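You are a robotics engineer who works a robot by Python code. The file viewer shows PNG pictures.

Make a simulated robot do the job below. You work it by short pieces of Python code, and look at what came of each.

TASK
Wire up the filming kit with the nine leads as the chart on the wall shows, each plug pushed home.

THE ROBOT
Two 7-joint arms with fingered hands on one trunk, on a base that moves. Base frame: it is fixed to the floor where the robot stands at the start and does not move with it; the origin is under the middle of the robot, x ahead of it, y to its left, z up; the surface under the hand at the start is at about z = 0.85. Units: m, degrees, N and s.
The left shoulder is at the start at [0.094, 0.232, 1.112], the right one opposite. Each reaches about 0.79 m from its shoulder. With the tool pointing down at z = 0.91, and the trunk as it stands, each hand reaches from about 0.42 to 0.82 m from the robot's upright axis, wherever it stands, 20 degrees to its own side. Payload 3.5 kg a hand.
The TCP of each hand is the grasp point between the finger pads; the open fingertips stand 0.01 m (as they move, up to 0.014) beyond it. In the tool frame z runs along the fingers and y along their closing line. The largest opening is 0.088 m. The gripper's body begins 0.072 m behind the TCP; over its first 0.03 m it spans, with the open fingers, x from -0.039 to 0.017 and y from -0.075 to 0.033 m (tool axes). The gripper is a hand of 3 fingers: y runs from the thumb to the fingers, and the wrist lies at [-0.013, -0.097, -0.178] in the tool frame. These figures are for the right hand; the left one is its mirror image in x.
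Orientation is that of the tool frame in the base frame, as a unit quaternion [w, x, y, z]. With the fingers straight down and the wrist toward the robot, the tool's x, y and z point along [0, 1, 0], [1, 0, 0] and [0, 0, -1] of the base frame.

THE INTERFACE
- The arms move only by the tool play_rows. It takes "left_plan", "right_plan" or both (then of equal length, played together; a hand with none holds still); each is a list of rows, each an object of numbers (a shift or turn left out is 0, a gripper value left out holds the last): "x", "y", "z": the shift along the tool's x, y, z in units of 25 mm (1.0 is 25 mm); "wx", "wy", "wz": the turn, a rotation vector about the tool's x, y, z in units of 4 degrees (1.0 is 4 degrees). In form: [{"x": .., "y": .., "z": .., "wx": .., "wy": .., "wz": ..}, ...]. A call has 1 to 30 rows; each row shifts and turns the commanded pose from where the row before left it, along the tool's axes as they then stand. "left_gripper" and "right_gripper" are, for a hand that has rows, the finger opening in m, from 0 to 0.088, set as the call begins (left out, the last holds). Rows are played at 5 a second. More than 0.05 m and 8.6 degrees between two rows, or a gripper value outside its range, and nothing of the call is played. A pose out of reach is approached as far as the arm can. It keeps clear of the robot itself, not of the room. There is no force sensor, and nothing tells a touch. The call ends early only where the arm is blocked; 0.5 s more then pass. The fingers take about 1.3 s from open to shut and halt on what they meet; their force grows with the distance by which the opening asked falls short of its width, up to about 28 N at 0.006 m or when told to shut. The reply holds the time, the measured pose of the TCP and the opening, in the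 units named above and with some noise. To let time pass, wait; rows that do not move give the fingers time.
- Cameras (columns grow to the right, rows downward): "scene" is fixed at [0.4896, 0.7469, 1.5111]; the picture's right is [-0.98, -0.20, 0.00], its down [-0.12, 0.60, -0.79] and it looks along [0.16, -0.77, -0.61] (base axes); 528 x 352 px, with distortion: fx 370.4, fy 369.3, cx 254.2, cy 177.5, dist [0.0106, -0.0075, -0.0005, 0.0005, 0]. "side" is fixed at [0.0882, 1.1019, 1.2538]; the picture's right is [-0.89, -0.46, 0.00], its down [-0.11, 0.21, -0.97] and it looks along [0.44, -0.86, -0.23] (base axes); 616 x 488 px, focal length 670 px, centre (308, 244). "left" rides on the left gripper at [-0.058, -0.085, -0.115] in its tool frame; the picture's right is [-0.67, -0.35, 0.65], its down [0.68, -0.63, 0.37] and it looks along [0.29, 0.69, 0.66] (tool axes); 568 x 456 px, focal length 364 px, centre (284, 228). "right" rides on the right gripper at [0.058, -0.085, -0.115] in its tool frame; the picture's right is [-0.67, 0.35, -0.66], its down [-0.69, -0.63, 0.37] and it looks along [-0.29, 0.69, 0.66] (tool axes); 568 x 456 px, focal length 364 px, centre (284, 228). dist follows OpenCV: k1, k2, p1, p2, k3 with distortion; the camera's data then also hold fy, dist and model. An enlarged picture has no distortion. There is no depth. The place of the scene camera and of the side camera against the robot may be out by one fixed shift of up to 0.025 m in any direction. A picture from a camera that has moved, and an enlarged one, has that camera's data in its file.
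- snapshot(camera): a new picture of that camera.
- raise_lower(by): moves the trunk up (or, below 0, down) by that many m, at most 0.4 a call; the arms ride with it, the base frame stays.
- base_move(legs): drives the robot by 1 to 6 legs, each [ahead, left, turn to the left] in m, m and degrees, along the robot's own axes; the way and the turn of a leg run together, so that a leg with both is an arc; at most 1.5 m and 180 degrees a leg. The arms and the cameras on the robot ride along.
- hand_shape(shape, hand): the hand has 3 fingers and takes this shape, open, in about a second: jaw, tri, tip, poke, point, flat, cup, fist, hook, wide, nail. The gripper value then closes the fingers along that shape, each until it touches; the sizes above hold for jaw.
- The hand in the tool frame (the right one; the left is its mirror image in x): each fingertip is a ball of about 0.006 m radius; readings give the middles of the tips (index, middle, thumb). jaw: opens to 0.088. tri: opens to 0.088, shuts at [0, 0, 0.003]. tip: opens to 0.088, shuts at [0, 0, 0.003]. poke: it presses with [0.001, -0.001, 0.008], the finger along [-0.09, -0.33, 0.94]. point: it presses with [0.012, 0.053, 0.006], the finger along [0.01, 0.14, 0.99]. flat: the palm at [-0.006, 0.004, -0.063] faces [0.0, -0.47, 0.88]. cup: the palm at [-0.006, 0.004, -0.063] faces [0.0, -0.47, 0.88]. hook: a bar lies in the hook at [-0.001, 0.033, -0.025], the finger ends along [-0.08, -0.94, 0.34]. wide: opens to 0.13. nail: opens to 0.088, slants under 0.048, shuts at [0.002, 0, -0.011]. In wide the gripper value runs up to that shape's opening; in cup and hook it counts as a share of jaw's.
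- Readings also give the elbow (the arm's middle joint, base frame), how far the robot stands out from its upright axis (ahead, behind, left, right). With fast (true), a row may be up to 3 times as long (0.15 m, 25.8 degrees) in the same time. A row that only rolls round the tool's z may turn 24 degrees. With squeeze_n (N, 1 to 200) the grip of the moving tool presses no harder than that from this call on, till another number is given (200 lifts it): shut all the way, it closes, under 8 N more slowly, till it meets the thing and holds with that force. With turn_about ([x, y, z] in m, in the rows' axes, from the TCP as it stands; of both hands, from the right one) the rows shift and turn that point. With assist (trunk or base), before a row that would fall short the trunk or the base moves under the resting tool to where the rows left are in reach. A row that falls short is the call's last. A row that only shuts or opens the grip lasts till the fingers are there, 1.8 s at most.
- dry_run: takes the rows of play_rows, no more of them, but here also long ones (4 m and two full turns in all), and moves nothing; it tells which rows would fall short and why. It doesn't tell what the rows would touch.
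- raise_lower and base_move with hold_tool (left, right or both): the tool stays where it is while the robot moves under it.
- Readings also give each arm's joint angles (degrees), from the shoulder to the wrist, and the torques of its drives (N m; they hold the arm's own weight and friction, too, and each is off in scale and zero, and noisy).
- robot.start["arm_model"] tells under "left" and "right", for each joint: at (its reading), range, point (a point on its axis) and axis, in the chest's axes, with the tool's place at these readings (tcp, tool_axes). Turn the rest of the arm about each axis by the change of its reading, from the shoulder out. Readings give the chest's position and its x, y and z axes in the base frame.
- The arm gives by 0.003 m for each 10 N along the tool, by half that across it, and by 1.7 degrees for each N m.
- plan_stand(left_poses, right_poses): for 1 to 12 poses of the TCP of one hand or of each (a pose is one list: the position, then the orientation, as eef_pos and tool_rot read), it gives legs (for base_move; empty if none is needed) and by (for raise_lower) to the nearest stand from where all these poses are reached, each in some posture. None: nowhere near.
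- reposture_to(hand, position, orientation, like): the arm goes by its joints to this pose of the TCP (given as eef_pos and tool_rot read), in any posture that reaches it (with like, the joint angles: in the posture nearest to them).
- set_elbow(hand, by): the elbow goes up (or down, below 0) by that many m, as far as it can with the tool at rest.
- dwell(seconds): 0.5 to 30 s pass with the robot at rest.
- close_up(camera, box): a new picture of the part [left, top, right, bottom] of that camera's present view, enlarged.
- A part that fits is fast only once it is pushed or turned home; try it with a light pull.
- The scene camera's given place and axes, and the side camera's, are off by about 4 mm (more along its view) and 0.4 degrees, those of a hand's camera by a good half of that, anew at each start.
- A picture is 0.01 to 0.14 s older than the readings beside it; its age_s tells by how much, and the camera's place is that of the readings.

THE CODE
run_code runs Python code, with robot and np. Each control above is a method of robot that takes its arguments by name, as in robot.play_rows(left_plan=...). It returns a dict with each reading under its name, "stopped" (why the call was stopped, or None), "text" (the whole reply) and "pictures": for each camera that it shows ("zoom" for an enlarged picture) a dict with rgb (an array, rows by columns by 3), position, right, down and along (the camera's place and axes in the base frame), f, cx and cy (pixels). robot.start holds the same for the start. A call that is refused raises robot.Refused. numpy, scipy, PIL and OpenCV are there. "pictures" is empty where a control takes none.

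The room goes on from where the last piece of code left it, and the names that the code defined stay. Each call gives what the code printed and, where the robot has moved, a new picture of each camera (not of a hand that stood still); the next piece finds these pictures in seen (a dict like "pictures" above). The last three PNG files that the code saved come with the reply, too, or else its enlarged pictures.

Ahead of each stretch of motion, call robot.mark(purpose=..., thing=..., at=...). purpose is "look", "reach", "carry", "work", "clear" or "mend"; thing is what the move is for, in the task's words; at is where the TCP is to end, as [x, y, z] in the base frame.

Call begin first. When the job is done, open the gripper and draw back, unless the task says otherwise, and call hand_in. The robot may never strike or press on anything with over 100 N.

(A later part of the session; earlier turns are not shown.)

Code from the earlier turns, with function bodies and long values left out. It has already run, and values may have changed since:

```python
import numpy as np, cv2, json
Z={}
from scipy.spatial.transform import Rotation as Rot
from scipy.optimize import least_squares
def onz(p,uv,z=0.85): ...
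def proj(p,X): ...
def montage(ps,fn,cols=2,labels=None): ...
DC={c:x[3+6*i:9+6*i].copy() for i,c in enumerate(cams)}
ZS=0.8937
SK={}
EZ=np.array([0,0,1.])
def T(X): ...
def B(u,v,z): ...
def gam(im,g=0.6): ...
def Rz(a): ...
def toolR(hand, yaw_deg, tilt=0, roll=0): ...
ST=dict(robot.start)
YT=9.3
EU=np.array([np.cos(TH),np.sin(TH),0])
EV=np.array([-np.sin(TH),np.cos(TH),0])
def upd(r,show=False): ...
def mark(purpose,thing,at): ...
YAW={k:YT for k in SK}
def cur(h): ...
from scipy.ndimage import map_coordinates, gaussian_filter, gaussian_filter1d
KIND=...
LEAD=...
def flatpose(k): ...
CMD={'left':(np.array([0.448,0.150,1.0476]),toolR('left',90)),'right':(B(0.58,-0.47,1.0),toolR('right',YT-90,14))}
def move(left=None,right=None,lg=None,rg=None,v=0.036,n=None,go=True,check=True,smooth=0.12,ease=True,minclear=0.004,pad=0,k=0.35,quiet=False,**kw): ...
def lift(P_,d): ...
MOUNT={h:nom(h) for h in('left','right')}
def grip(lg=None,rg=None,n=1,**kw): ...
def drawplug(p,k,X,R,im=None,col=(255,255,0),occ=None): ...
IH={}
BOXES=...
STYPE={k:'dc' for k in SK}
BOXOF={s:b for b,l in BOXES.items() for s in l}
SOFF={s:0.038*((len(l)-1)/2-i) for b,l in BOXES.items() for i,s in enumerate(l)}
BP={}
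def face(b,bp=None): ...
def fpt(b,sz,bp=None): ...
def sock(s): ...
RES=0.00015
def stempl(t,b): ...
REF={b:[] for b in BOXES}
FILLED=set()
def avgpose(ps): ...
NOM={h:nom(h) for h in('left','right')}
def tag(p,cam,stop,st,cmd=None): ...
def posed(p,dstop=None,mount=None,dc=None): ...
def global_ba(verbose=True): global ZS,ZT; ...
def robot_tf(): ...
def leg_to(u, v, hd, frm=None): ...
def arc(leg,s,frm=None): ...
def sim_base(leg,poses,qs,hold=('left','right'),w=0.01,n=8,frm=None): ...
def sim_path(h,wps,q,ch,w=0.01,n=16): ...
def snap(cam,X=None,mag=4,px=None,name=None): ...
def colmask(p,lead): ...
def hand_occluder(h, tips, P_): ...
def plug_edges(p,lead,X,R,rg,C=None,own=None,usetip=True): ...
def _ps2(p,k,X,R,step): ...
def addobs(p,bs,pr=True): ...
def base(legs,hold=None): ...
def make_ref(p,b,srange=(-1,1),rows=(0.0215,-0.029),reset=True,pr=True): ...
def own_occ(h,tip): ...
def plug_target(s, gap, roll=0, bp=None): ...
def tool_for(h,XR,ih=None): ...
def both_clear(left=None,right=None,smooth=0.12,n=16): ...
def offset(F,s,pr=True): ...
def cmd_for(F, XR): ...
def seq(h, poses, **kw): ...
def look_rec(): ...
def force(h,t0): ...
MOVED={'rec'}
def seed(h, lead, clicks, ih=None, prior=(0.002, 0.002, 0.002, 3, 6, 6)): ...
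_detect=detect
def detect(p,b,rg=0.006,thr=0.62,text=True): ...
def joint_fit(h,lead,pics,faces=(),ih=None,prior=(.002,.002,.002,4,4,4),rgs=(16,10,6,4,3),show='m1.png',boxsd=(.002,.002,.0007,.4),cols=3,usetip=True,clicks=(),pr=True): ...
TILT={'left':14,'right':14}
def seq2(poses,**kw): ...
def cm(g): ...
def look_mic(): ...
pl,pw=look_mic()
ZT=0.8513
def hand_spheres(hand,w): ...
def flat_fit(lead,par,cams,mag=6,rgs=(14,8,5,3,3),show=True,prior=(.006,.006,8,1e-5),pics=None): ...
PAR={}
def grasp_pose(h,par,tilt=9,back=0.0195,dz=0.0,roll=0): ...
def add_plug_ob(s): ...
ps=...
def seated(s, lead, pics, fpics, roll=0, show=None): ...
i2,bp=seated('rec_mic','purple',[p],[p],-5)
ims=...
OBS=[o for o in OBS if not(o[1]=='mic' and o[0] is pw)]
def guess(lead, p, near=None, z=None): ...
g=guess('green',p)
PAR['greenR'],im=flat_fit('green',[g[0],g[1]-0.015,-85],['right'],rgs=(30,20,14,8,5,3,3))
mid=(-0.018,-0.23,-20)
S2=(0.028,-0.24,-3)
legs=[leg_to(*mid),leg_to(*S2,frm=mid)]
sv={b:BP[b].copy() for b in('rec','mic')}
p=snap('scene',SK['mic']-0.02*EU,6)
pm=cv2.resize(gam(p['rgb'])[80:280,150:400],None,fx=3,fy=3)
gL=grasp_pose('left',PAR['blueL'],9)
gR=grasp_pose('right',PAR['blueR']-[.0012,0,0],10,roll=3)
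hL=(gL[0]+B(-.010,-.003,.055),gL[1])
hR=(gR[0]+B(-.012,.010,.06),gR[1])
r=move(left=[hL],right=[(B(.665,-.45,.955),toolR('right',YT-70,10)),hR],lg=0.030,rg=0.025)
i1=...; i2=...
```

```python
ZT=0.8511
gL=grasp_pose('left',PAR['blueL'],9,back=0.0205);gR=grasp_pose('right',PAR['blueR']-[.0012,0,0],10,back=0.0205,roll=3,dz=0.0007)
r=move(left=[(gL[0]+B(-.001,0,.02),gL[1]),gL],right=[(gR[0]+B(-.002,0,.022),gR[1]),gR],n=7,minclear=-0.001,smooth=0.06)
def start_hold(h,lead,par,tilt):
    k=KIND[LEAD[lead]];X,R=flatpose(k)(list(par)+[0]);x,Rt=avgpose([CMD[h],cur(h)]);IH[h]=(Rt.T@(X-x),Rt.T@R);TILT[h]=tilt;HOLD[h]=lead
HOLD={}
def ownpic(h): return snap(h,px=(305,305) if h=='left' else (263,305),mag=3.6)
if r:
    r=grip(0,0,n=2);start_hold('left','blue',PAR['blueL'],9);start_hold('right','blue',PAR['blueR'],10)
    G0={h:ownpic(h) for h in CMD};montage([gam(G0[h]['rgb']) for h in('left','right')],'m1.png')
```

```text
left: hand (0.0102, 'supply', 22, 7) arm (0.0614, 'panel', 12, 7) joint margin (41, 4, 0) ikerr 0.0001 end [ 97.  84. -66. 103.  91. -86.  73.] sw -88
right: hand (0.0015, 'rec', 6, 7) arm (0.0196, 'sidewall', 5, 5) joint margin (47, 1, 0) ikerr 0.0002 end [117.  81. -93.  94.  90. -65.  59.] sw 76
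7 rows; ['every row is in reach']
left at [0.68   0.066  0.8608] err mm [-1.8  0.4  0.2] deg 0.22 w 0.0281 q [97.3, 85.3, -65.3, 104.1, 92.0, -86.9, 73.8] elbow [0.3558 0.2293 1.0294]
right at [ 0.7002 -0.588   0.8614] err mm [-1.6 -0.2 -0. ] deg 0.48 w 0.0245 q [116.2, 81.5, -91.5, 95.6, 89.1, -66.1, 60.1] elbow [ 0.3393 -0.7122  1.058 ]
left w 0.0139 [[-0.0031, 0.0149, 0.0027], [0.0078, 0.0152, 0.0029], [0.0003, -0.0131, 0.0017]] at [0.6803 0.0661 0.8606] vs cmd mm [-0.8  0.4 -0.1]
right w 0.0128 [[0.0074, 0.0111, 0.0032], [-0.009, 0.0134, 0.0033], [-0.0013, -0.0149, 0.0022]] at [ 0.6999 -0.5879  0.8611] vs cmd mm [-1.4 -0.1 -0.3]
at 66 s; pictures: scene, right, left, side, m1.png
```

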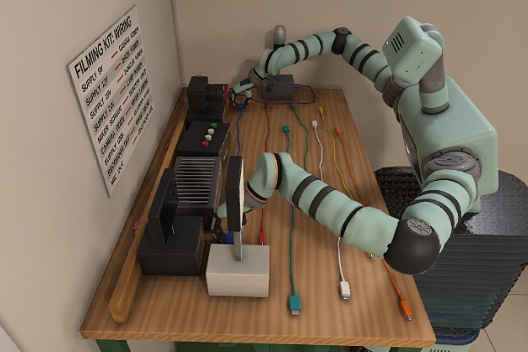

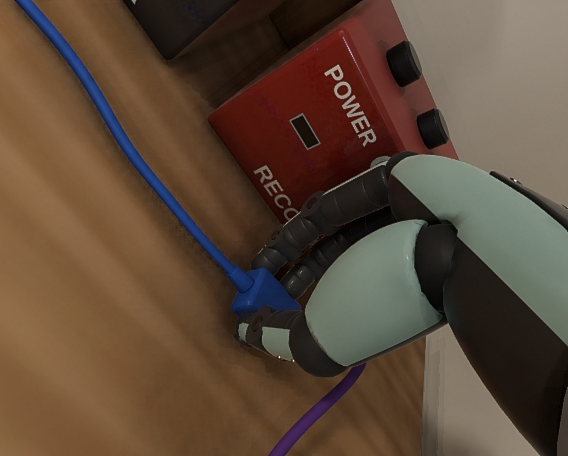

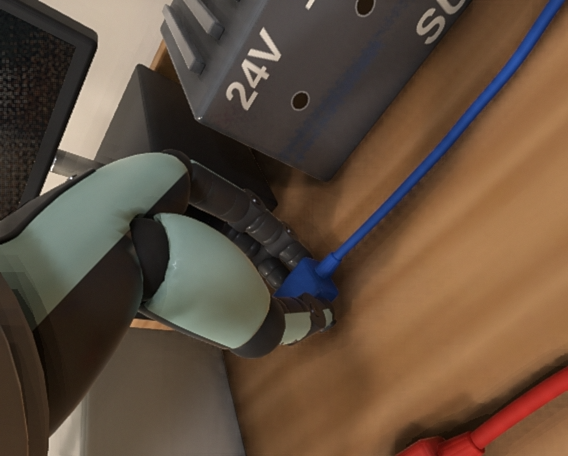

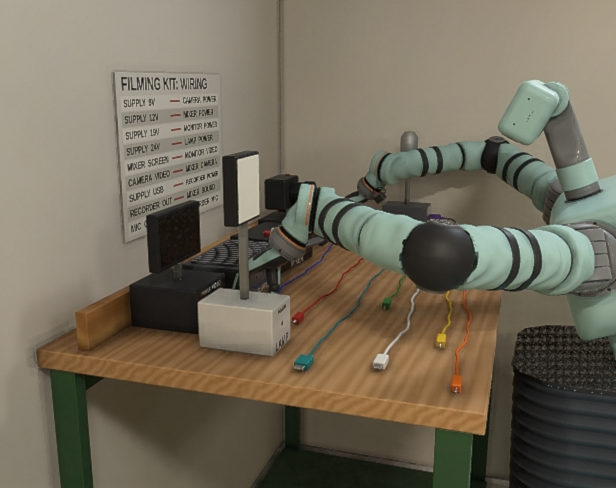

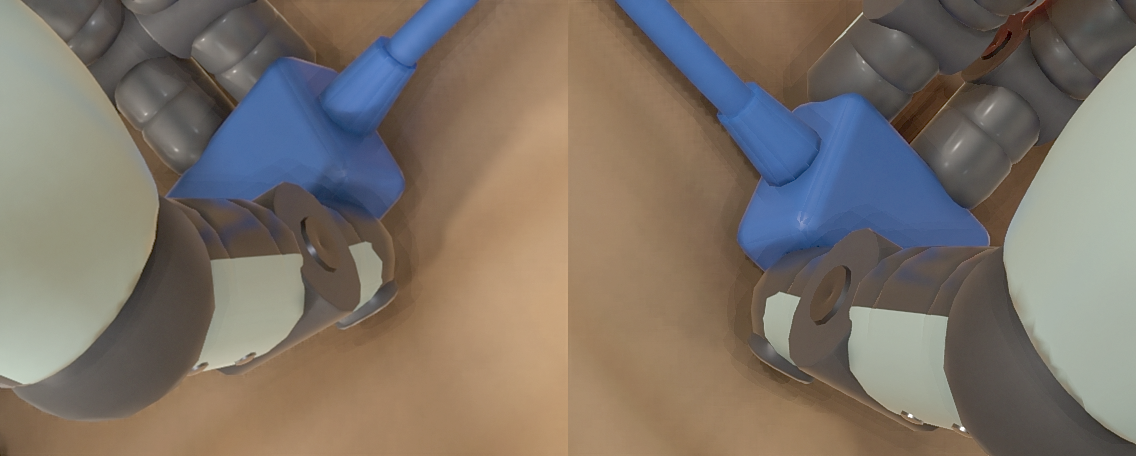

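```python
def canvas(b):
    w=0.038*len(BOXES[b])+0.05;W,H=2*int(w/RES/2),2*int(0.096/RES/2);C=np.zeros((H,W),np.float32)
    for sz,t in REF[b]:
        cx,cy=int(round(W/2-sz[0]/RES)),int(round(H/2-sz[1]/RES));hh,hw=t.shape[0]//2,t.shape[1]//2;lo,hi=np.percentile(t,[15,97])
        a=np.clip((t-lo)/(hi-lo),0,1) if b!='lamp' else -np.clip((hi-t)/(hi-np.percentile(t,3)),0,1)
        a[abs(a)<0.2]=0;C[cy-hh:cy+hh+1,cx-hw:cx+hw+1]=a
    for s in BOXES[b]:
        t=stempl(STYPE[s],b);t=t-t[0,0];cx,cy=int(round(W/2-SOFF[s]/RES)),H//2;hh,hw=t.shape[0]//2,t.shape[1]//2;C[cy-hh:cy+hh+1,cx-hw:cx+hw+1]=t
    return C
def detect_far(p,b,rg=7,thr=0.6):
    C=canvas(b);H,W=C.shape;src=np.float32([[0,0],[W,0],[W,H],[0,H]]);sz=np.c_[(W/2-src[:,0])*RES,(H/2-src[:,1])*RES]
    dst=proj(p,fpt(b,sz));ss=4;Hm=cv2.getPerspectiveTransform(src,np.float32((dst+0.5)*ss-0.5));h_,w_=p['rgb'].shape[:2]
    sx=np.linalg.norm(dst[1]-dst[0])*ss/W;Cb=gaussian_filter(C,(0.5,max(0.5,0.5/sx)))
    I=cv2.resize(cv2.warpPerspective(Cb,Hm,(w_*ss,h_*ss)),(w_,h_),interpolation=cv2.INTER_AREA);I=gaussian_filter(I,0.8);G=gaussian_filter((p['rgb'][...,1]*0.7+0.3*p['rgb'][...,0]).astype(np.float32),0.6)
    groups=[(SOFF[s],0.0215,0.017,0.0065,'t') for s in BOXES[b]]+[(SOFF[s],0,0.012,0.007,s) for s in BOXES[b] if s not in FILLED]+[(a,-0.029,0.016,0.0075,'t') for a in(-0.015,0.015)]
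    out=[]
    for s,z,hs,hz,nm in groups:
        q=proj(p,fpt(b,[(s+a*hs,z+c*hz) for a,c in((1,1),(1,-1),(-1,-1),(-1,1))]));x0,y0=np.floor(q.min(0)).astype(int)-1;x1,y1=np.ceil(q.max(0)).astype(int)+2
        if x0<rg or y0<rg or x1>w_-rg or y1>h_-rg: continue
        m=np.zeros((y1-y0,x1-x0),np.uint8);cv2.fillConvexPoly(m,np.int32(np.round(q-[x0,y0])),1);m=cv2.dilate(m,np.ones((1,3),np.uint8))>0;t=I[y0:y1,x0:x1][m]
        if t.std()<0.03: continue
        t=(t-t.mean())/t.std();Cc=np.zeros((2*rg+1,2*rg+1))
        for j in range(-rg,rg+1):
            for i in range(-rg,rg+1):
                g=G[y0+j:y1+j,x0+i:x1+i][m];Cc[j+rg,i+rg]=(t@(g-g.mean()))/len(t)/(g.std()+0.5)
        j,i=np.unravel_index(Cc.argmax(),Cc.shape)
        if Cc[j,i]<thr or i in(0,2*rg) or j in(0,2*rg): continue
        di=0.5*(Cc[j,i-1]-Cc[j,i+1])/(Cc[j,i-1]-2*Cc[j,i]+Cc[j,i+1]);dj=0.5*(Cc[j-1,i]-Cc[j+1,i])/(Cc[j-1,i]-2*Cc[j,i]+Cc[j+1,i]);d=np.array([i-rg+di,j-rg+dj])
        out.append((np.array([s,z]),proj(p,fpt(b,[s,z]))+d,float(Cc[j,i]),nm,d/1000))
    if len(out)>2:
        D=np.array([o[4] for o in out])*1000;med=np.median(D,0);out=[o for o,d in zip(out,D) if np.linalg.norm(d-med)<1.5]
    return out
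def detect(p,b,rg=0.006,thr=0.62,text=True):
    if b in p.get('manual',{}): return [(np.array(sz),np.array(uv,float),1,'m',np.zeros(2)) for sz,uv in p['manual'][b]]
    return detect_far(p,b) if p['cam'] in('scene','side') else _detect(p,b,rg,thr,text)
ims=[];SC={}
for b in('mon','su','mx','cam','rec'):
    p=snap('scene',face(b)[0],6);SC[b]=p;d=detect(posed(p),b);print(b,[(o[3],round(o[2],2),(o[4]*1000).round(1).tolist()) for o in d]);im=gam(p['rgb']).copy()
    for o in d: cv2.drawMarker(im,tuple(np.int32(np.round(o[1]))),(0,255,0),cv2.MARKER_CROSS,5,1)
    ims.append(im)
for n,b in[('s3','su'),('s3','mx'),('s_pink2','mx'),('s_pink2','cam'),('sd_rec','mx'),('sd_rec','cam'),('sd_f2','mon')]:
    d=detect(posed(Z[n]),b);print(n,b,[(o[3],round(o[2],2),(o[4]*1000).round(1).tolist()) for o in d])
montage(ims,'m1.png',3)
ims=[]
for h in('left','right'):
    F=joint_fit(h,'blue',[G0[h]],prior=(.002,.002,.0007,1,1,4),rgs=(20,14,10,6,4,3),usetip=False,show=None);IH[h]=F['ih'];ims+=F['ims']
montage(ims,'m2.png')
```

```text
mon [('t', 0.74, [1.9, 1.6]), ('t', 0.83, [1.8, 1.2]), ('mon_power', 0.68, [2.9, 0.4]), ('t', 0.76, [1.2, 1.0]), ('t', 0.73, [1.3, 1.1])]
su [('t', 0.83, [1.5, -0.2]), ('t', 0.83, [1.3, -0.4]), ('t', 0.81, [1.0, 0.0]), ('t', 0.89, [0.9, -0.7]), ('t', 0.72, [0.6, -1.4]), ('t', 0.76, [0.9, -1.0])]
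mx [('t', 0.88, [0.8, -2.0]), ('t', 0.84, [0.7, -2.3]), ('t', 0.86, [0.4, -1.7]), ('t', 0.83, [0.4, -1.8]), ('mx_power', 0.72, [1.1, -2.4]), ('mx_sound', 0.62, [1.0, -2.3]), ('mx_cam', 0.63, [0.9, -2.5]), ('t', 0.9, [0.1, -1.9])]
cam [('t', 0.76, [0.2, -2.0]), ('t', 0.83, [0.1, -2.6])]
rec []
s3 su [('t', 0.74, [0.2, 0.5]), ('t', 0.65, [0.3, -0.7]), ('t', 0.71, [0.0, -0.3]), ('t', 0.68, [0.0, -0.6]), ('su_usb', 0.68, [-0.7, -0.3]), ('t', 0.67, [0.1, -1.0]), ('t', 0.7, [0.2, -0.6])]
s3 mx [('t', 0.81, [0.0, -0.9]), ('t', 0.78, [-0.1, -1.4]), ('t', 0.84, [0.1, -1.6]), ('t', 0.87, [-0.2, -1.3]), ('t', 0.79, [-0.2, -1.8])]
s_pink2 mx [('t', 0.89, [-0.0, -2.2]), ('t', 0.84, [-0.1, -2.5])]
s_pink2 cam [('t', 0.78, [-0.2, -2.8]), ('t', 0.82, [-0.2, -3.4])]
sd_rec mx [('t', 0.91, [-1.1, 0.6]), ('t', 0.91, [-1.0, 0.6]), ('t', 0.96, [-1.0, 0.6]), ('t', 0.92, [-0.9, 0.7]), ('mx_screen', 0.91, [-0.0, -0.0]), ('mx_power', 0.87, [0.1, -0.0]), ('mx_sound', 0.9, [0.1, 0.1]), ('mx_cam', 0.91, [0.1, 0.1])]
sd_rec cam [('t', 0.89, [-0.9, 0.7]), ('t', 0.89, [-0.9, 0.7]), ('cam_power', 0.76, [-0.0, 0.1]), ('t', 0.79, [-0.7, 1.0])]
sd_f2 mon [('t', 0.77, [-1.7, 1.7]), ('t', 0.86, [-1.5, 1.2])]
left left:61pts med0.47
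  in hand: front mm [20.1 -1.4 -4.1] roll/pitch-down/yaw [0.  0.3 0.7] maxprior 0.0 score 45
right right:63pts med0.51
  in hand: front mm [21.  -0.3 -3.6] roll/pitch-down/yaw [-2.7  1.8  5.4] maxprior 0.0 score 42
at 66 s; pictures: m1.png, m2.png
```

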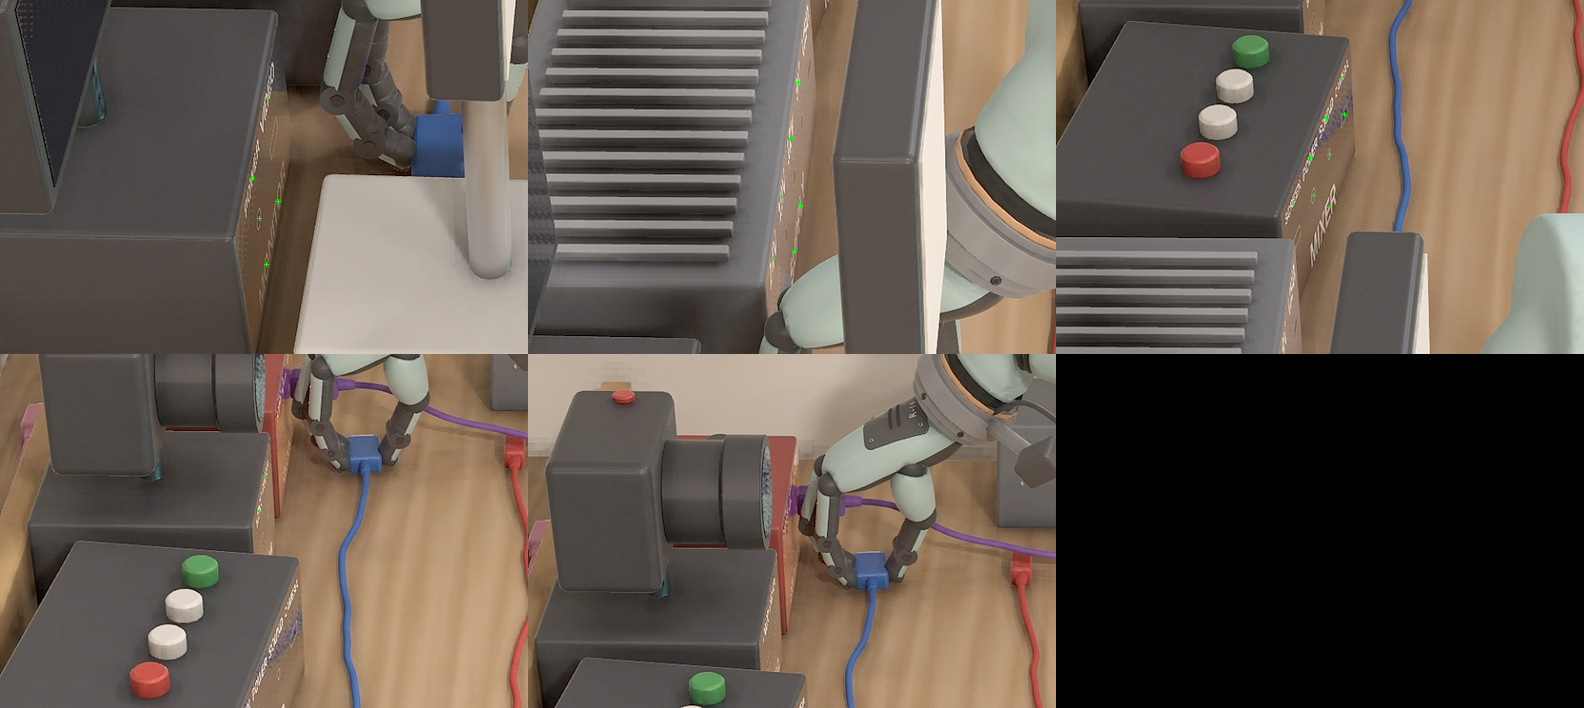

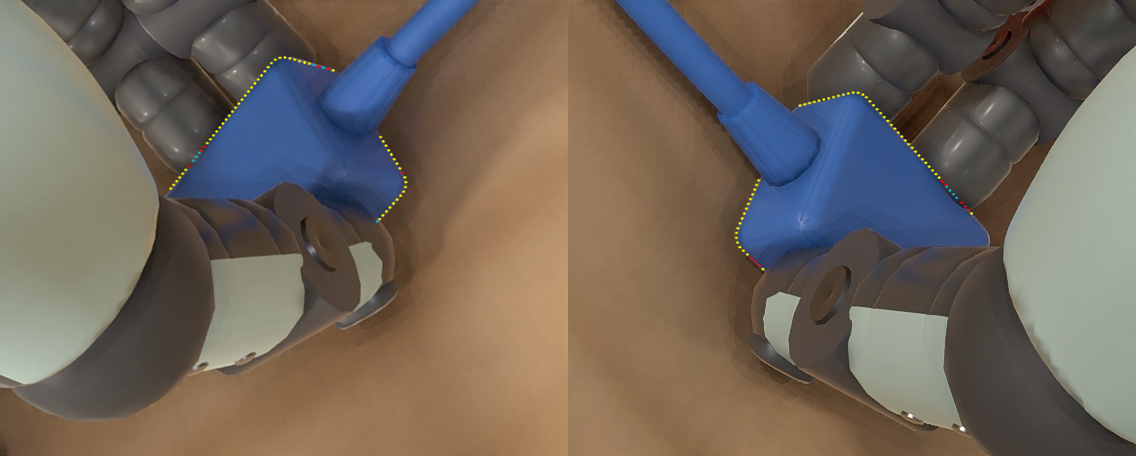

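```python
def fpt(b,sz,bp=None):
    c,n,l=face(b,bp);sz=np.atleast_2d(sz);X=c+sz[:,:1]*l+sz[:,1:2]*EZ
    return np.squeeze(X+sz[:,2:3]*n if sz.shape[1]>2 else X)
REFCAM={'rec':posed(Z['l_rec1'])['position'],'mx':posed(Z['r1'])['position'],'su':posed(Z['l3'])['position'],'cam':posed(Z['r9'])['position'],'mon':posed(Z['l2'])['position'],'mic':B(0.368,-0.6837,1.0244)}
def to3(b,sz,nm):
    if len(sz)==3: return np.array(sz)
    if nm!='t': return np.r_[sz,0.0005 if nm=='m' else 0]
    c,n,l=face(b);d=fpt(b,sz)-REFCAM[b];return np.r_[sz,0]+0.0003*np.array([d@l,d[2],d@n])/(d@n)
def detect(p,b,rg=0.006,thr=0.62,text=True):
    if b in p.get('manual',{}): d=[(np.array(sz),np.array(uv,float),1,'m',np.zeros(2)) for sz,uv in p['manual'][b]]
    else: d=detect_far(p,b) if p['cam'] in('scene','side') else _detect(p,b,rg,thr,text)
    return [(to3(b,o[0],o[3]),)+tuple(o[1:]) for o in d]
OBS=[(p,b,to3(b,sz,nm),uv,nm) for p,b,sz,uv,nm in OBS]
for b in('mon','su','mx','cam'): addobs(SC[b],[b],False)
for n,b in[('sd_rec','mx'),('sd_rec','cam'),('sd_f2','mon'),('sd_f1','su')]: addobs(Z[n],[b],False)
addobs(snap('left',SK['su_24'],2.2),['su'])
def reba():
    keep={b:BP[b].copy() for b in MOVED};global_ba(False)
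    for b in keep: BP[b]=keep[b];BP[b][2]=ZS
    for s in SK: SK[s]=sock(s);YAW[s]=BP[BOXOF[s]][3]+YT
    for c in('scene','side'): print(c,(DC[c][:3]*1000).round(1),np.degrees(DC[c][3:]).round(2))
    for h in CMD: print(h,((MOUNT[h][0]-NOM[h][0])*1000).round(2))
MOVED={'rec','mic'};reba();print({b:BP[b].round(4).tolist() for b in BP})
for b in('mon','su','mx','cam'): print(b,np.mean([(o[1]-proj(posed(SC[b]),fpt(b,o[0]))) for o in detect(posed(SC[b]),b)],0))
for h in('left','right'):
    F=joint_fit(h,'blue',[G0[h]],prior=(.002,.002,.0007,1,1,4),rgs=(10,6,4,3),usetip=False,show=None);IH[h]=F['ih']
```

```text
left su [('su_24', 0.97, [0.0, -0.3])] 3 text
cost 29.8 n 574 ZS,ZT [0.891  0.8511] [0.0011 0.0011]
scene [  1.7  -4.2 -14.9] [ 0.21 -0.09 -0.29]
side [ -1.   -7.5 -13.4] [0.06 0.14 0.22]
left [ 0.16 -1.79 -0.85]
right [-0.93  0.81  2.45]
{'mon': [0.7395, 0.1172, 0.891, 0.412], 'su': [0.7221, -0.0683, 0.891, 1.2588], 'mx': [0.7241, -0.2699, 0.891, -6.5054], 'cam': [0.7435, -0.4378, 0.891, 0.3864], 'rec': [0.745, -0.5836, 0.891, 0.9934], 'lamp': [0.5931, 0.1799, 0.891, -0.0], 'mic': [0.5025, -0.704, 0.891, -0.0]}
mon [0.0236 0.2801]
su [-0.0634  0.2377]
mx [-0.0009 -0.1673]
cam [ 0.1802 -1.0732]
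left left:63pts med0.49
  in hand: front mm [20.3 -1.8 -4.3] roll/pitch-down/yaw [-0.2  0.7  0.4] maxprior 0.0 score 47
right right:65pts med0.67
  in hand: front mm [20.8 -0.6 -3.5] roll/pitch-down/yaw [-2.6  2.6  5.7] maxprior 0.0 score 47
at 66 s; pictures: 429_zoom.png
```

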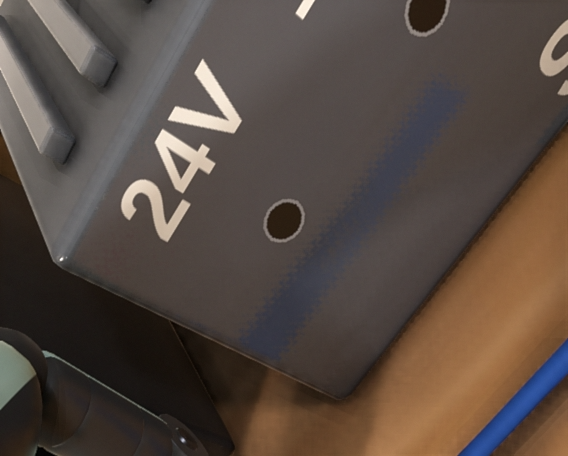

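```python
def pre_pose(h,s,d,roll=0): return tool_for(h,plug_target(s,KIND[STYPE[s]]['tl']+d,roll))
cL,cR=CMD['left'],CMD['right']
preR=pre_pose('right','cam_video',0.007)
wR=[(cR[0]+B(-.008,.004,.04),cR[1]),(B(.655,-.50,.935),toolR('right',YT-40,10)),lift(pre_pose('right','cam_video',0.035),0.008),preR]
wL=[(cL[0]+B(-.012,0,.05),cL[1]),(B(.60,-.02,.94),toolR('left',YT+65,9)),(B(.58,-.11,.93),toolR('left',YT+30,9))]
print(both_clear(wL,wR));mark('carry','blue lead',preR[0])
r=move(left=wL,right=wR,pad=2,minclear=0.0)
def measure(h,s,cams=('scene','side'),prior=(.0015,.0015,.0015,3,3,4),show='m1.png',rgs=(16,10,6,4,3),usetip=True,inits=((0,0),),wide=None,extra=(),ih=None,**kw):
    b=BOXOF[s];X=sock(s)-0.018*face(b)[1];po=ownpic(h);pw=snap(h,px=wide or ((270,330) if h=='left' else (298,330)),mag=1.55)
    pics=[po]+[snap(c,X,6 if c in('scene','side') else 5) for c in cams];faces=[(pw,b)]+[(p,b) for p in pics[1:]]+[(p,e) for p in pics[1:]+[pw] for e in extra]
    X0,R0=ih or IH[h];Fs=[]
    for dp,dy in inits:
        Rd=Rot.from_euler('yz',[dp,dy],degrees=True).as_matrix();c=np.array([-0.024,0,0])
        Fs.append(joint_fit(h,HOLD[h],pics,faces,ih=(X0+R0@(c-Rd@c),R0@Rd),prior=prior,rgs=rgs,usetip=usetip,show=None,pr=False,**kw))
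    F=max(Fs,key=lambda f:f['score']);print(F['msg'],[round(f['score']) for f in Fs] if len(Fs)>1 else '');F['off']=offset(F,s);F['pics']=pics;F['faces']=faces
    if show: montage([i if j not in range(1,len(pics)) or pics[j]['cam'] in CMD else cv2.resize(i[i.shape[0]//2-114:i.shape[0]//2+114,i.shape[1]//2-142:i.shape[1]//2+142],None,fx=2,fy=2) for j,i in enumerate(F['ims'])],show,2)
    return F
if r: F=measure('right','cam_video',cams=('scene',))
```

```text
(0.253, 15)
left: hand (0.0114, 'supply', 23, 0) arm (0.0619, 'panel', 12, 0) joint margin (25, 4, 10) ikerr 0.0001 end [101.  79. -53. 116. 118. -80.  27.] sw -93
right: hand (0.0056, 'rec', 6, 0) arm (0.0117, 'sidewall', 5, 6) joint margin (20, 5, 17) ikerr 0.0001 end [109.  61. -71.  70. 144. -76. -40.] sw 89
18 rows; ['every row is in reach']
left at [ 0.5783 -0.1099  0.93  ] err mm [-1.7  0.1  0. ] deg 0.32 w 0.0138 q [101.1, 79.6, -51.7, 117.3, 117.8, -80.5, 28.2] elbow [0.3778 0.2087 1.0353]
right at [ 0.7064 -0.4177  0.8927] err mm [-0.2 -1.2 -0.9] deg 0.41 w 0.0123 q [109.0, 61.5, -70.8, 71.3, 144.2, -76.9, -38.6] elbow [ 0.4115 -0.6447  1.028 ]
right right:57pts med0.52; scene:17pts med0.40; right/cam:7f rms0.10; scene/cam:2f rms1.28
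  in hand: front mm [22.2 -0.8 -3.6] roll/pitch-down/yaw [-4.3  1.5  1.7] maxprior 0.3 score 55 
  tip vs cam_video: depth -6.83 left -2.16 up -1.13 mm | yaw -4.1 pitch-up 0.7 roll -1.7 | sd [0.33 0.36 0.37 0.58 0.65 0.71]
at 70 s; pictures: scene, right, left, side, m1.png
```

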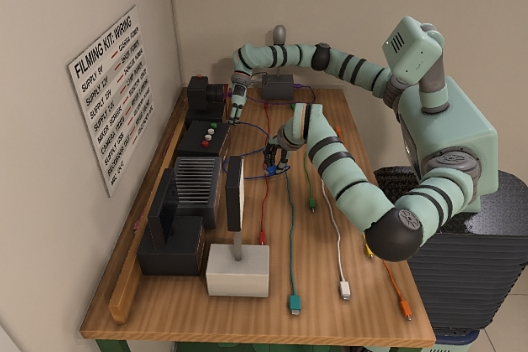

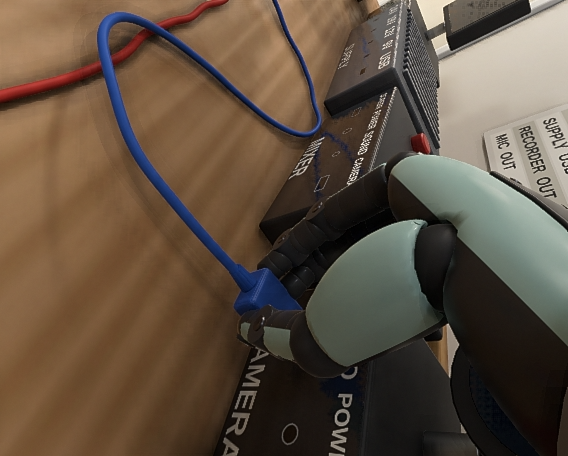

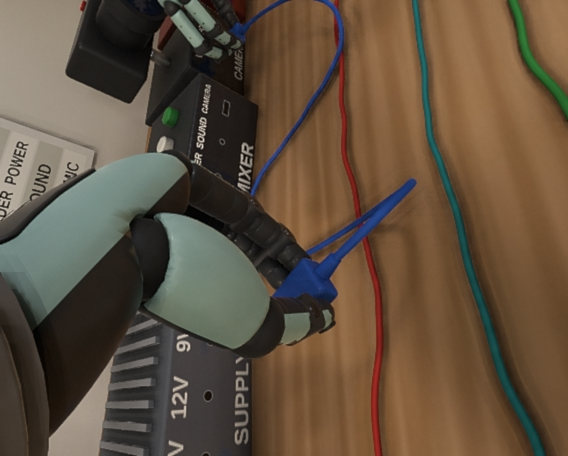

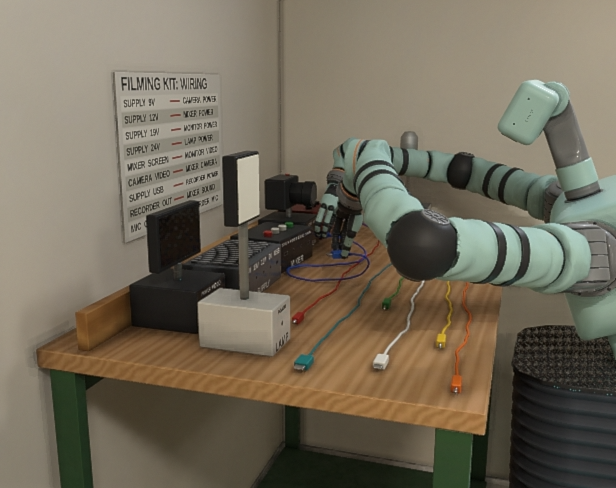

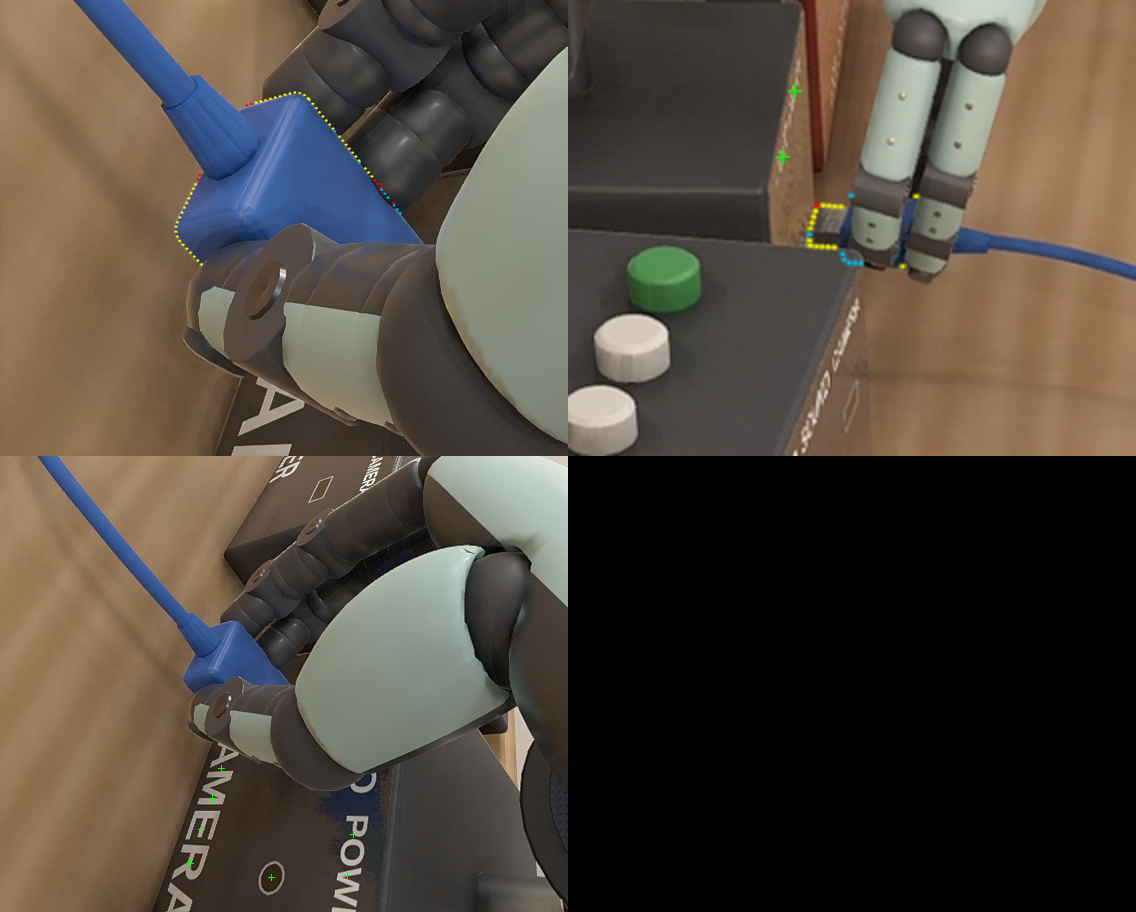

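```python
F=measure('right','cam_video',cams=('scene','side','left'),extra=('mx',),ih=F['ih'],rgs=(8,6,4,3,3),show=None)
ims=F['ims'];montage([ims[0],cv2.resize(ims[2][130:358,166:450],None,fx=2,fy=2),ims[3],cv2.resize(ims[1][63:291,122:406],None,fx=2,fy=2)],'m1.png',2)
```

```text
right right:40pts med0.68; scene:17pts med0.88; side:26pts med0.94; left:24pts med0.27; right/cam:7f rms0.17; scene/cam:2f rms1.38; side/cam:2f rms0.13; left/cam:5f rms0.16; scene/mx:5f rms0.31; side/mx:9f rms0.11; right/mx:4f rms0.09
  in hand: front mm [24.1  2.2 -3.1] roll/pitch-down/yaw [-6.2 -0.4  9.4] maxprior 0.6 score 70 
  tip vs cam_video: depth -4.69 left 1.76 up -0.15 mm | yaw 3.5 pitch-up 2.5 roll -3.9 | sd [0.17 0.21 0.18 0.42 0.34 0.61]
at 70 s; pictures: m1.png
```

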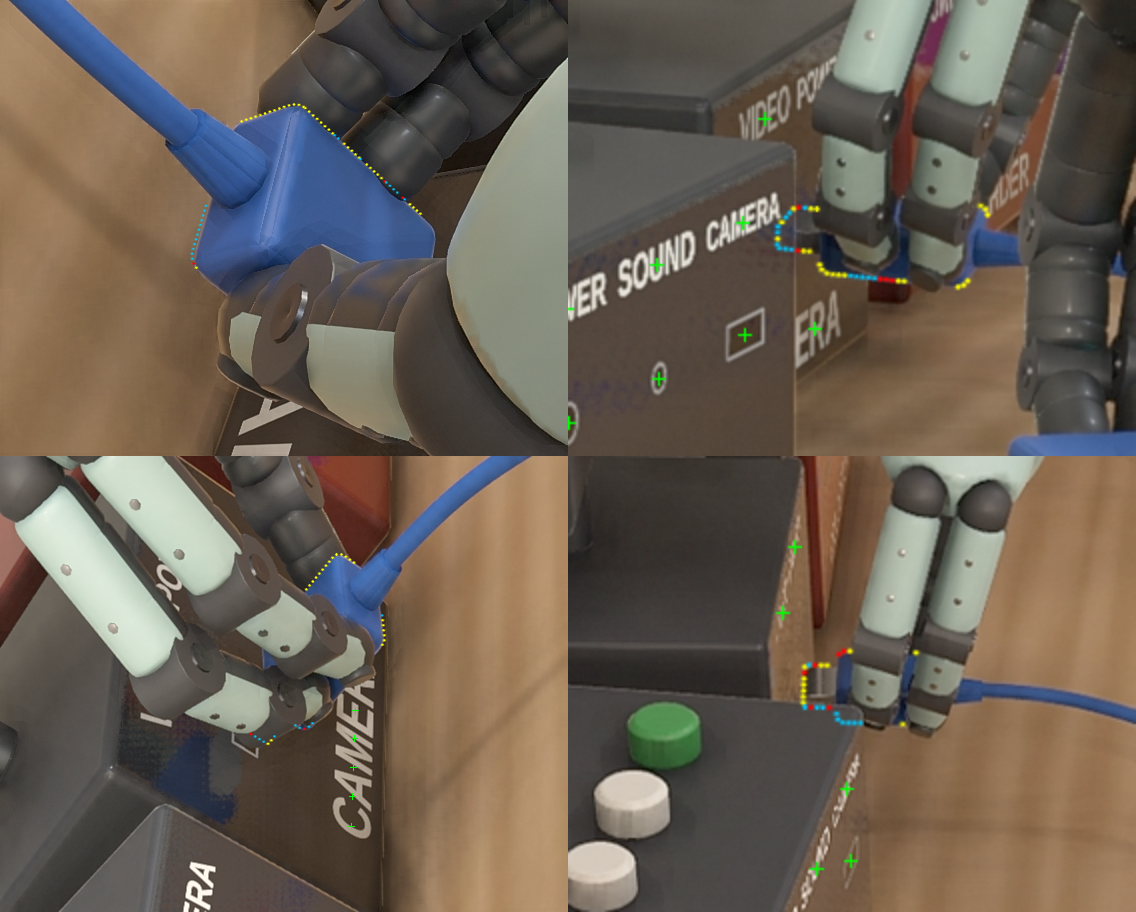

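```python
ims=[]
for i in range(6):
    r=upd(robot.dwell(seconds=0.5));print(ST['clock'],ST['right_fingertips'],ST['right_width'],ST['left_fingertips']);ims.append(gam(ownpic('right')['rgb'])[40:340,130:470]);ims.append(gam(ownpic('left')['rgb'])[20:320,120:460])
montage(ims[0::2]+ims[1::2],'m1.png',6)
```

```text
70.9 [[0.0046, 0.0107, 0.0025], [-0.0077, 0.0141, 0.0042], [-0.0048, -0.0145, 0.002]] 0.0123 [[-0.0036, 0.014, 0.0032], [0.0085, 0.0141, 0.003], [0.0003, -0.0131, 0.0017]]
71.5 [[0.0039, 0.0122, 0.0027], [-0.0105, 0.0121, 0.0026], [0.0006, -0.0151, 0.0023]] 0.0124 [[-0.0036, 0.014, 0.0032], [0.0082, 0.0147, 0.0025], [0.0024, -0.0114, 0.0023]]
72.1 [[0.0039, 0.0122, 0.0027], [-0.0098, 0.0117, 0.0038], [0.0006, -0.0151, 0.0023]] 0.0122 [[-0.0036, 0.014, 0.0032], [0.0111, 0.0155, 0.0031], [0.0031, -0.0127, 0.0017]]
72.6 [[0.0039, 0.0122, 0.0027], [-0.0098, 0.0117, 0.0038], [0.0006, -0.0151, 0.0023]] 0.0122 [[-0.0036, 0.014, 0.0032], [0.0096, 0.0153, 0.0029], [0.0022, -0.0132, 0.0016]]
73.1 [[0.0061, 0.011, 0.0031], [-0.0098, 0.0117, 0.0038], [0.0006, -0.0151, 0.0023]] 0.0121 [[-0.0036, 0.014, 0.0032], [0.0096, 0.0153, 0.0029], [0.0022, -0.0132, 0.0016]]
73.6 [[0.0061, 0.011, 0.0031], [-0.0098, 0.0117, 0.0038], [0.0006, -0.0151, 0.0023]] 0.0121 [[-0.0036, 0.014, 0.0032], [0.0096, 0.0153, 0.0029], [0.0022, -0.0132, 0.0016]]
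at 74 s; pictures: scene, side
```

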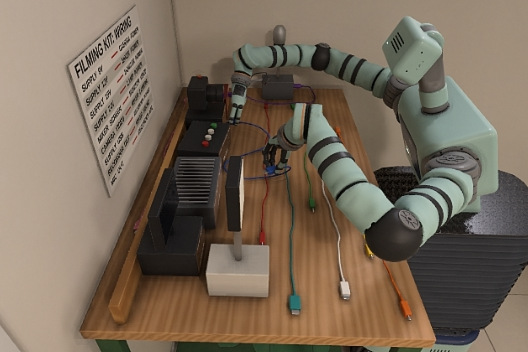

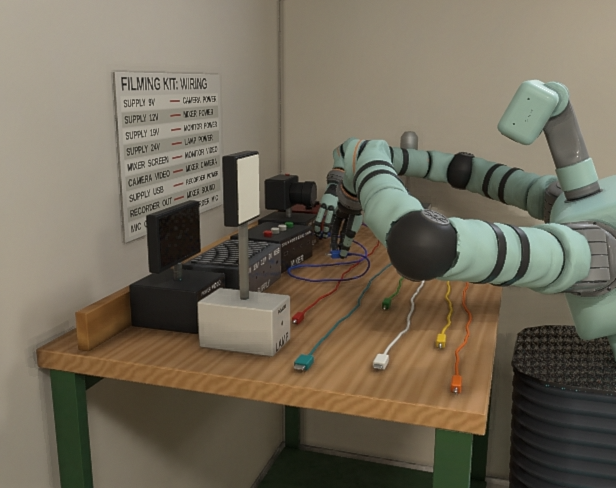

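View /workdir/runs/start0/m1.png

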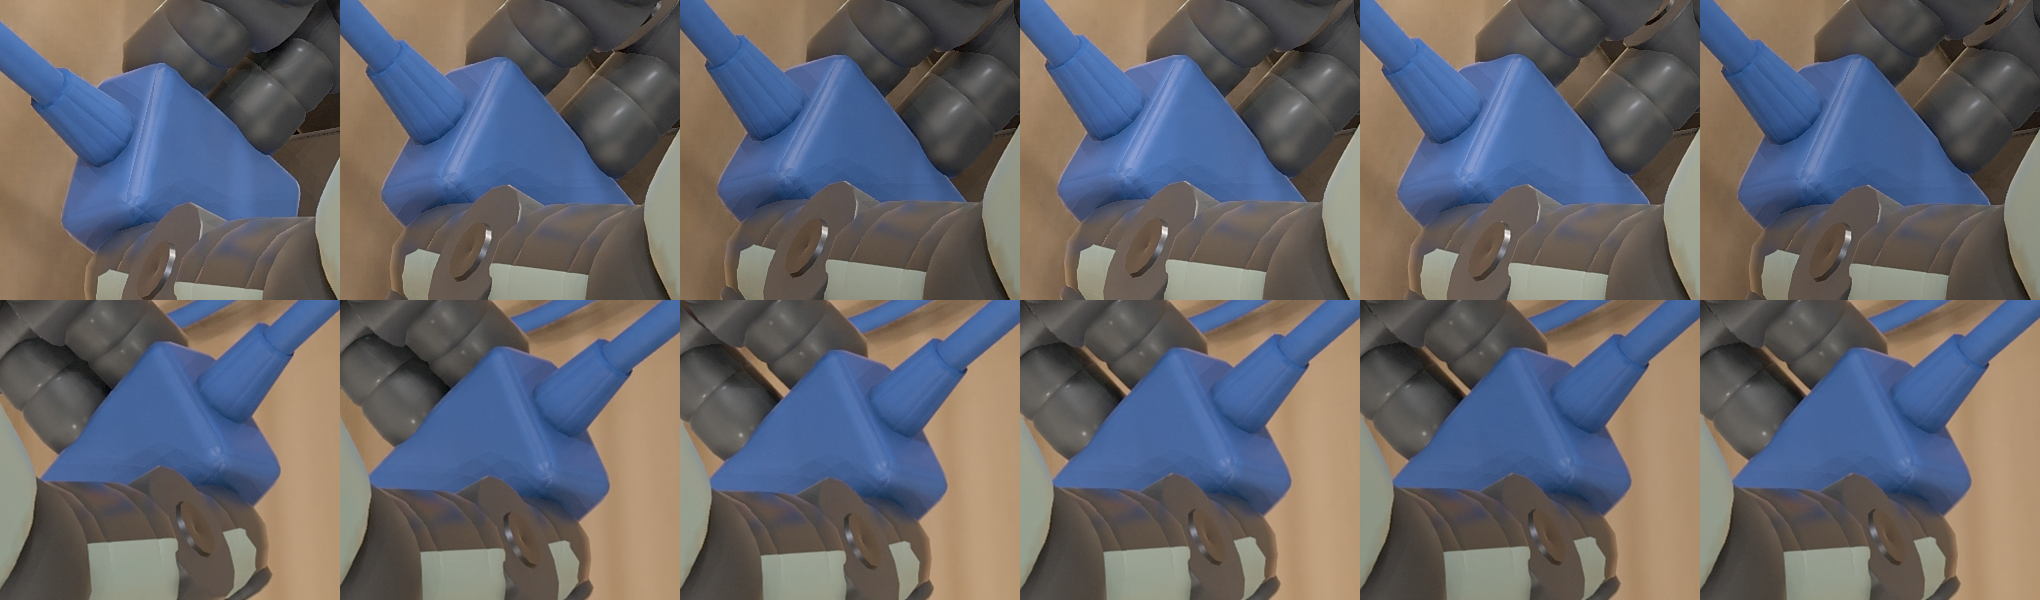

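```python
r=upd(robot.play_rows(left_plan=[{}]*2,right_plan=[{}]*2,squeeze_n=15));ims=[]
for i in range(5):
    if i: r=upd(robot.dwell(seconds=0.5))
    print(ST['clock'],ST['right_fingertips'],ST['right_width'],ST['left_fingertips'],ST['left_width']);ims.append(gam(ownpic('right')['rgb'])[40:340,130:470]);ims.append(gam(ownpic('left')['rgb'])[20:320,120:460])
montage(ims[0::2]+ims[1::2],'m3.png',5)
```

```text
74.5 [[0.0049, 0.0121, 0.0026], [-0.0088, 0.013, 0.0034], [-0.0011, -0.0162, 0.0023]] 0.014 [[-0.0052, 0.0137, 0.0028], [0.01, 0.0142, 0.0025], [0.0004, -0.0144, 0.0021]] 0.0144
75.0 [[0.0049, 0.0121, 0.0026], [-0.0088, 0.013, 0.0034], [-0.0002, -0.0168, 0.0024]] 0.0141 [[-0.0052, 0.0137, 0.0028], [0.01, 0.0142, 0.0025], [0.0015, -0.0131, 0.0025]] 0.015
75.6 [[0.0032, 0.012, 0.0034], [-0.0088, 0.013, 0.0034], [-0.0002, -0.0168, 0.0024]] 0.0143 [[-0.0052, 0.0137, 0.0028], [0.01, 0.0142, 0.0025], [0.0, -0.0123, 0.002]] 0.0147
76.1 [[0.0032, 0.012, 0.0034], [-0.0088, 0.013, 0.0034], [-0.0002, -0.0168, 0.0024]] 0.0143 [[-0.0052, 0.0137, 0.0028], [0.01, 0.0142, 0.0025], [0.0, -0.0123, 0.002]] 0.0147
76.6 [[0.0032, 0.012, 0.0034], [-0.0088, 0.013, 0.0034], [-0.0002, -0.0168, 0.0024]] 0.0143 [[-0.0052, 0.0137, 0.0028], [0.01, 0.0142, 0.0025], [0.0, -0.0123, 0.002]] 0.0147
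at 77 s; pictures: scene, side, m3.png
```

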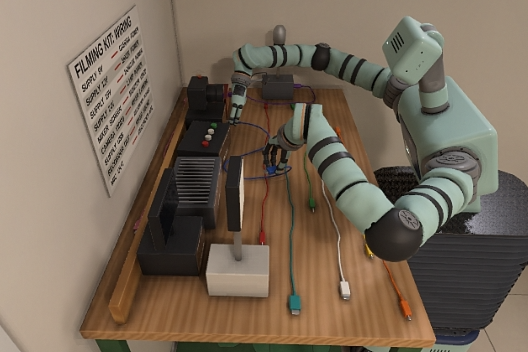

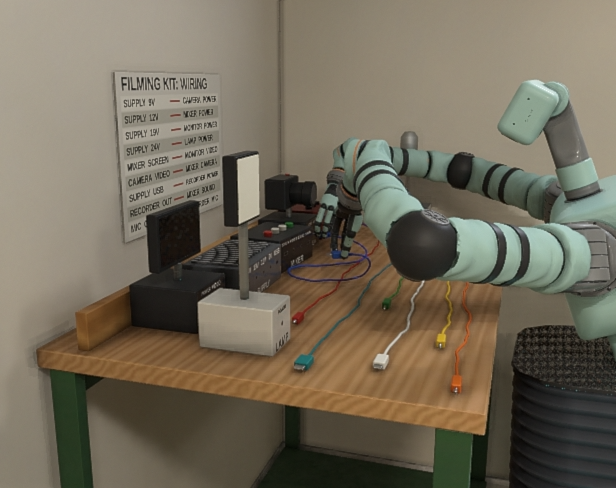

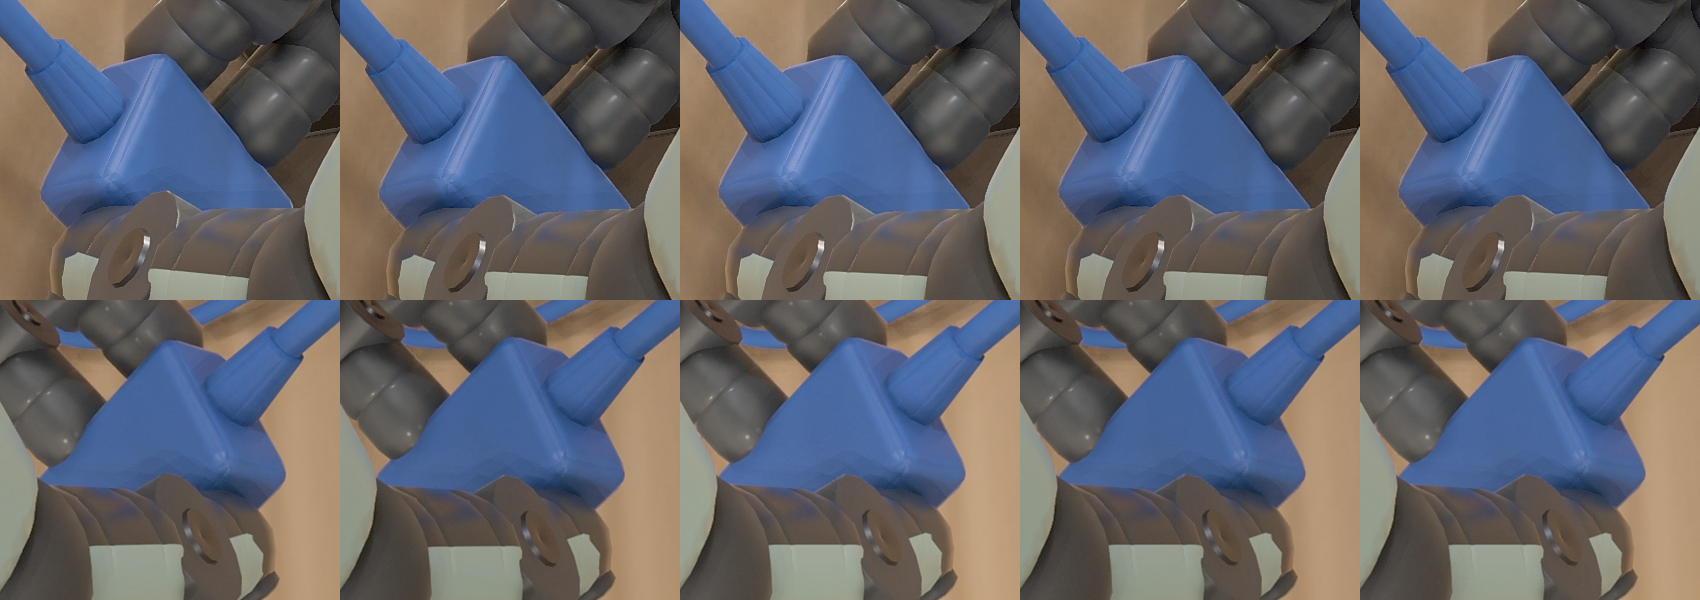

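```python
Rn=toolR('right',0,10).T;IH['right']=(Rn@np.array([0.022,-0.0008,-0.0036]),Rn@Rot.from_rotvec(np.radians([-4,1.5,1.5])).as_matrix())
F=measure('right','cam_video',cams=('scene','side','left'),extra=('mx',),rgs=(12,8,6,4,3,3),show=None)
ims=F['ims'];montage([ims[0],cv2.resize(ims[2][130:358,166:450],None,fx=2,fy=2),ims[3],cv2.resize(ims[1][63:291,122:406],None,fx=2,fy=2)],'m1.png',2)
F2=joint_fit('right','blue',[F['pics'][0],F['pics'][3]],F['faces'],ih=F['ih'],rgs=(6,4,3),show=None,usetip=False);offset(F2,'cam_video')
```

```text
right right:59pts med0.80; scene:13pts med0.33; side:28pts med0.67; left:26pts med0.26; right/cam:7f rms0.14; scene/cam:2f rms1.34; side/cam:2f rms0.28; left/cam:5f rms0.16; scene/mx:5f rms0.32; side/mx:9f rms0.11; right/mx:4f rms0.07
  in hand: front mm [22.  -1.4 -3.7] roll/pitch-down/yaw [-3.5  0.5  0.8] maxprior 0.7 score 89 
  tip vs cam_video: depth -6.89 left -2.90 up -1.32 mm | yaw -5.1 pitch-up 1.8 roll -0.9 | sd [0.16 0.24 0.2  0.44 0.36 0.5 ]
right right:59pts med0.71; left:25pts med0.47; right/cam:7f rms0.16; scene/cam:2f rms1.34; side/cam:2f rms0.19; left/cam:5f rms0.17; scene/mx:5f rms0.32; side/mx:9f rms0.11; right/mx:4f rms0.07
  in hand: front mm [21.9 -1.3 -3.8] roll/pitch-down/yaw [-3.7  0.9  1. ] maxprior 0.6 score 58
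  tip vs cam_video: depth -6.80 left -2.77 up -1.59 mm | yaw -4.8 pitch-up 1.3 roll -1.1 | sd [0.19 0.28 0.3  0.51 0.53 0.53]
at 77 s; pictures: m1.png
```

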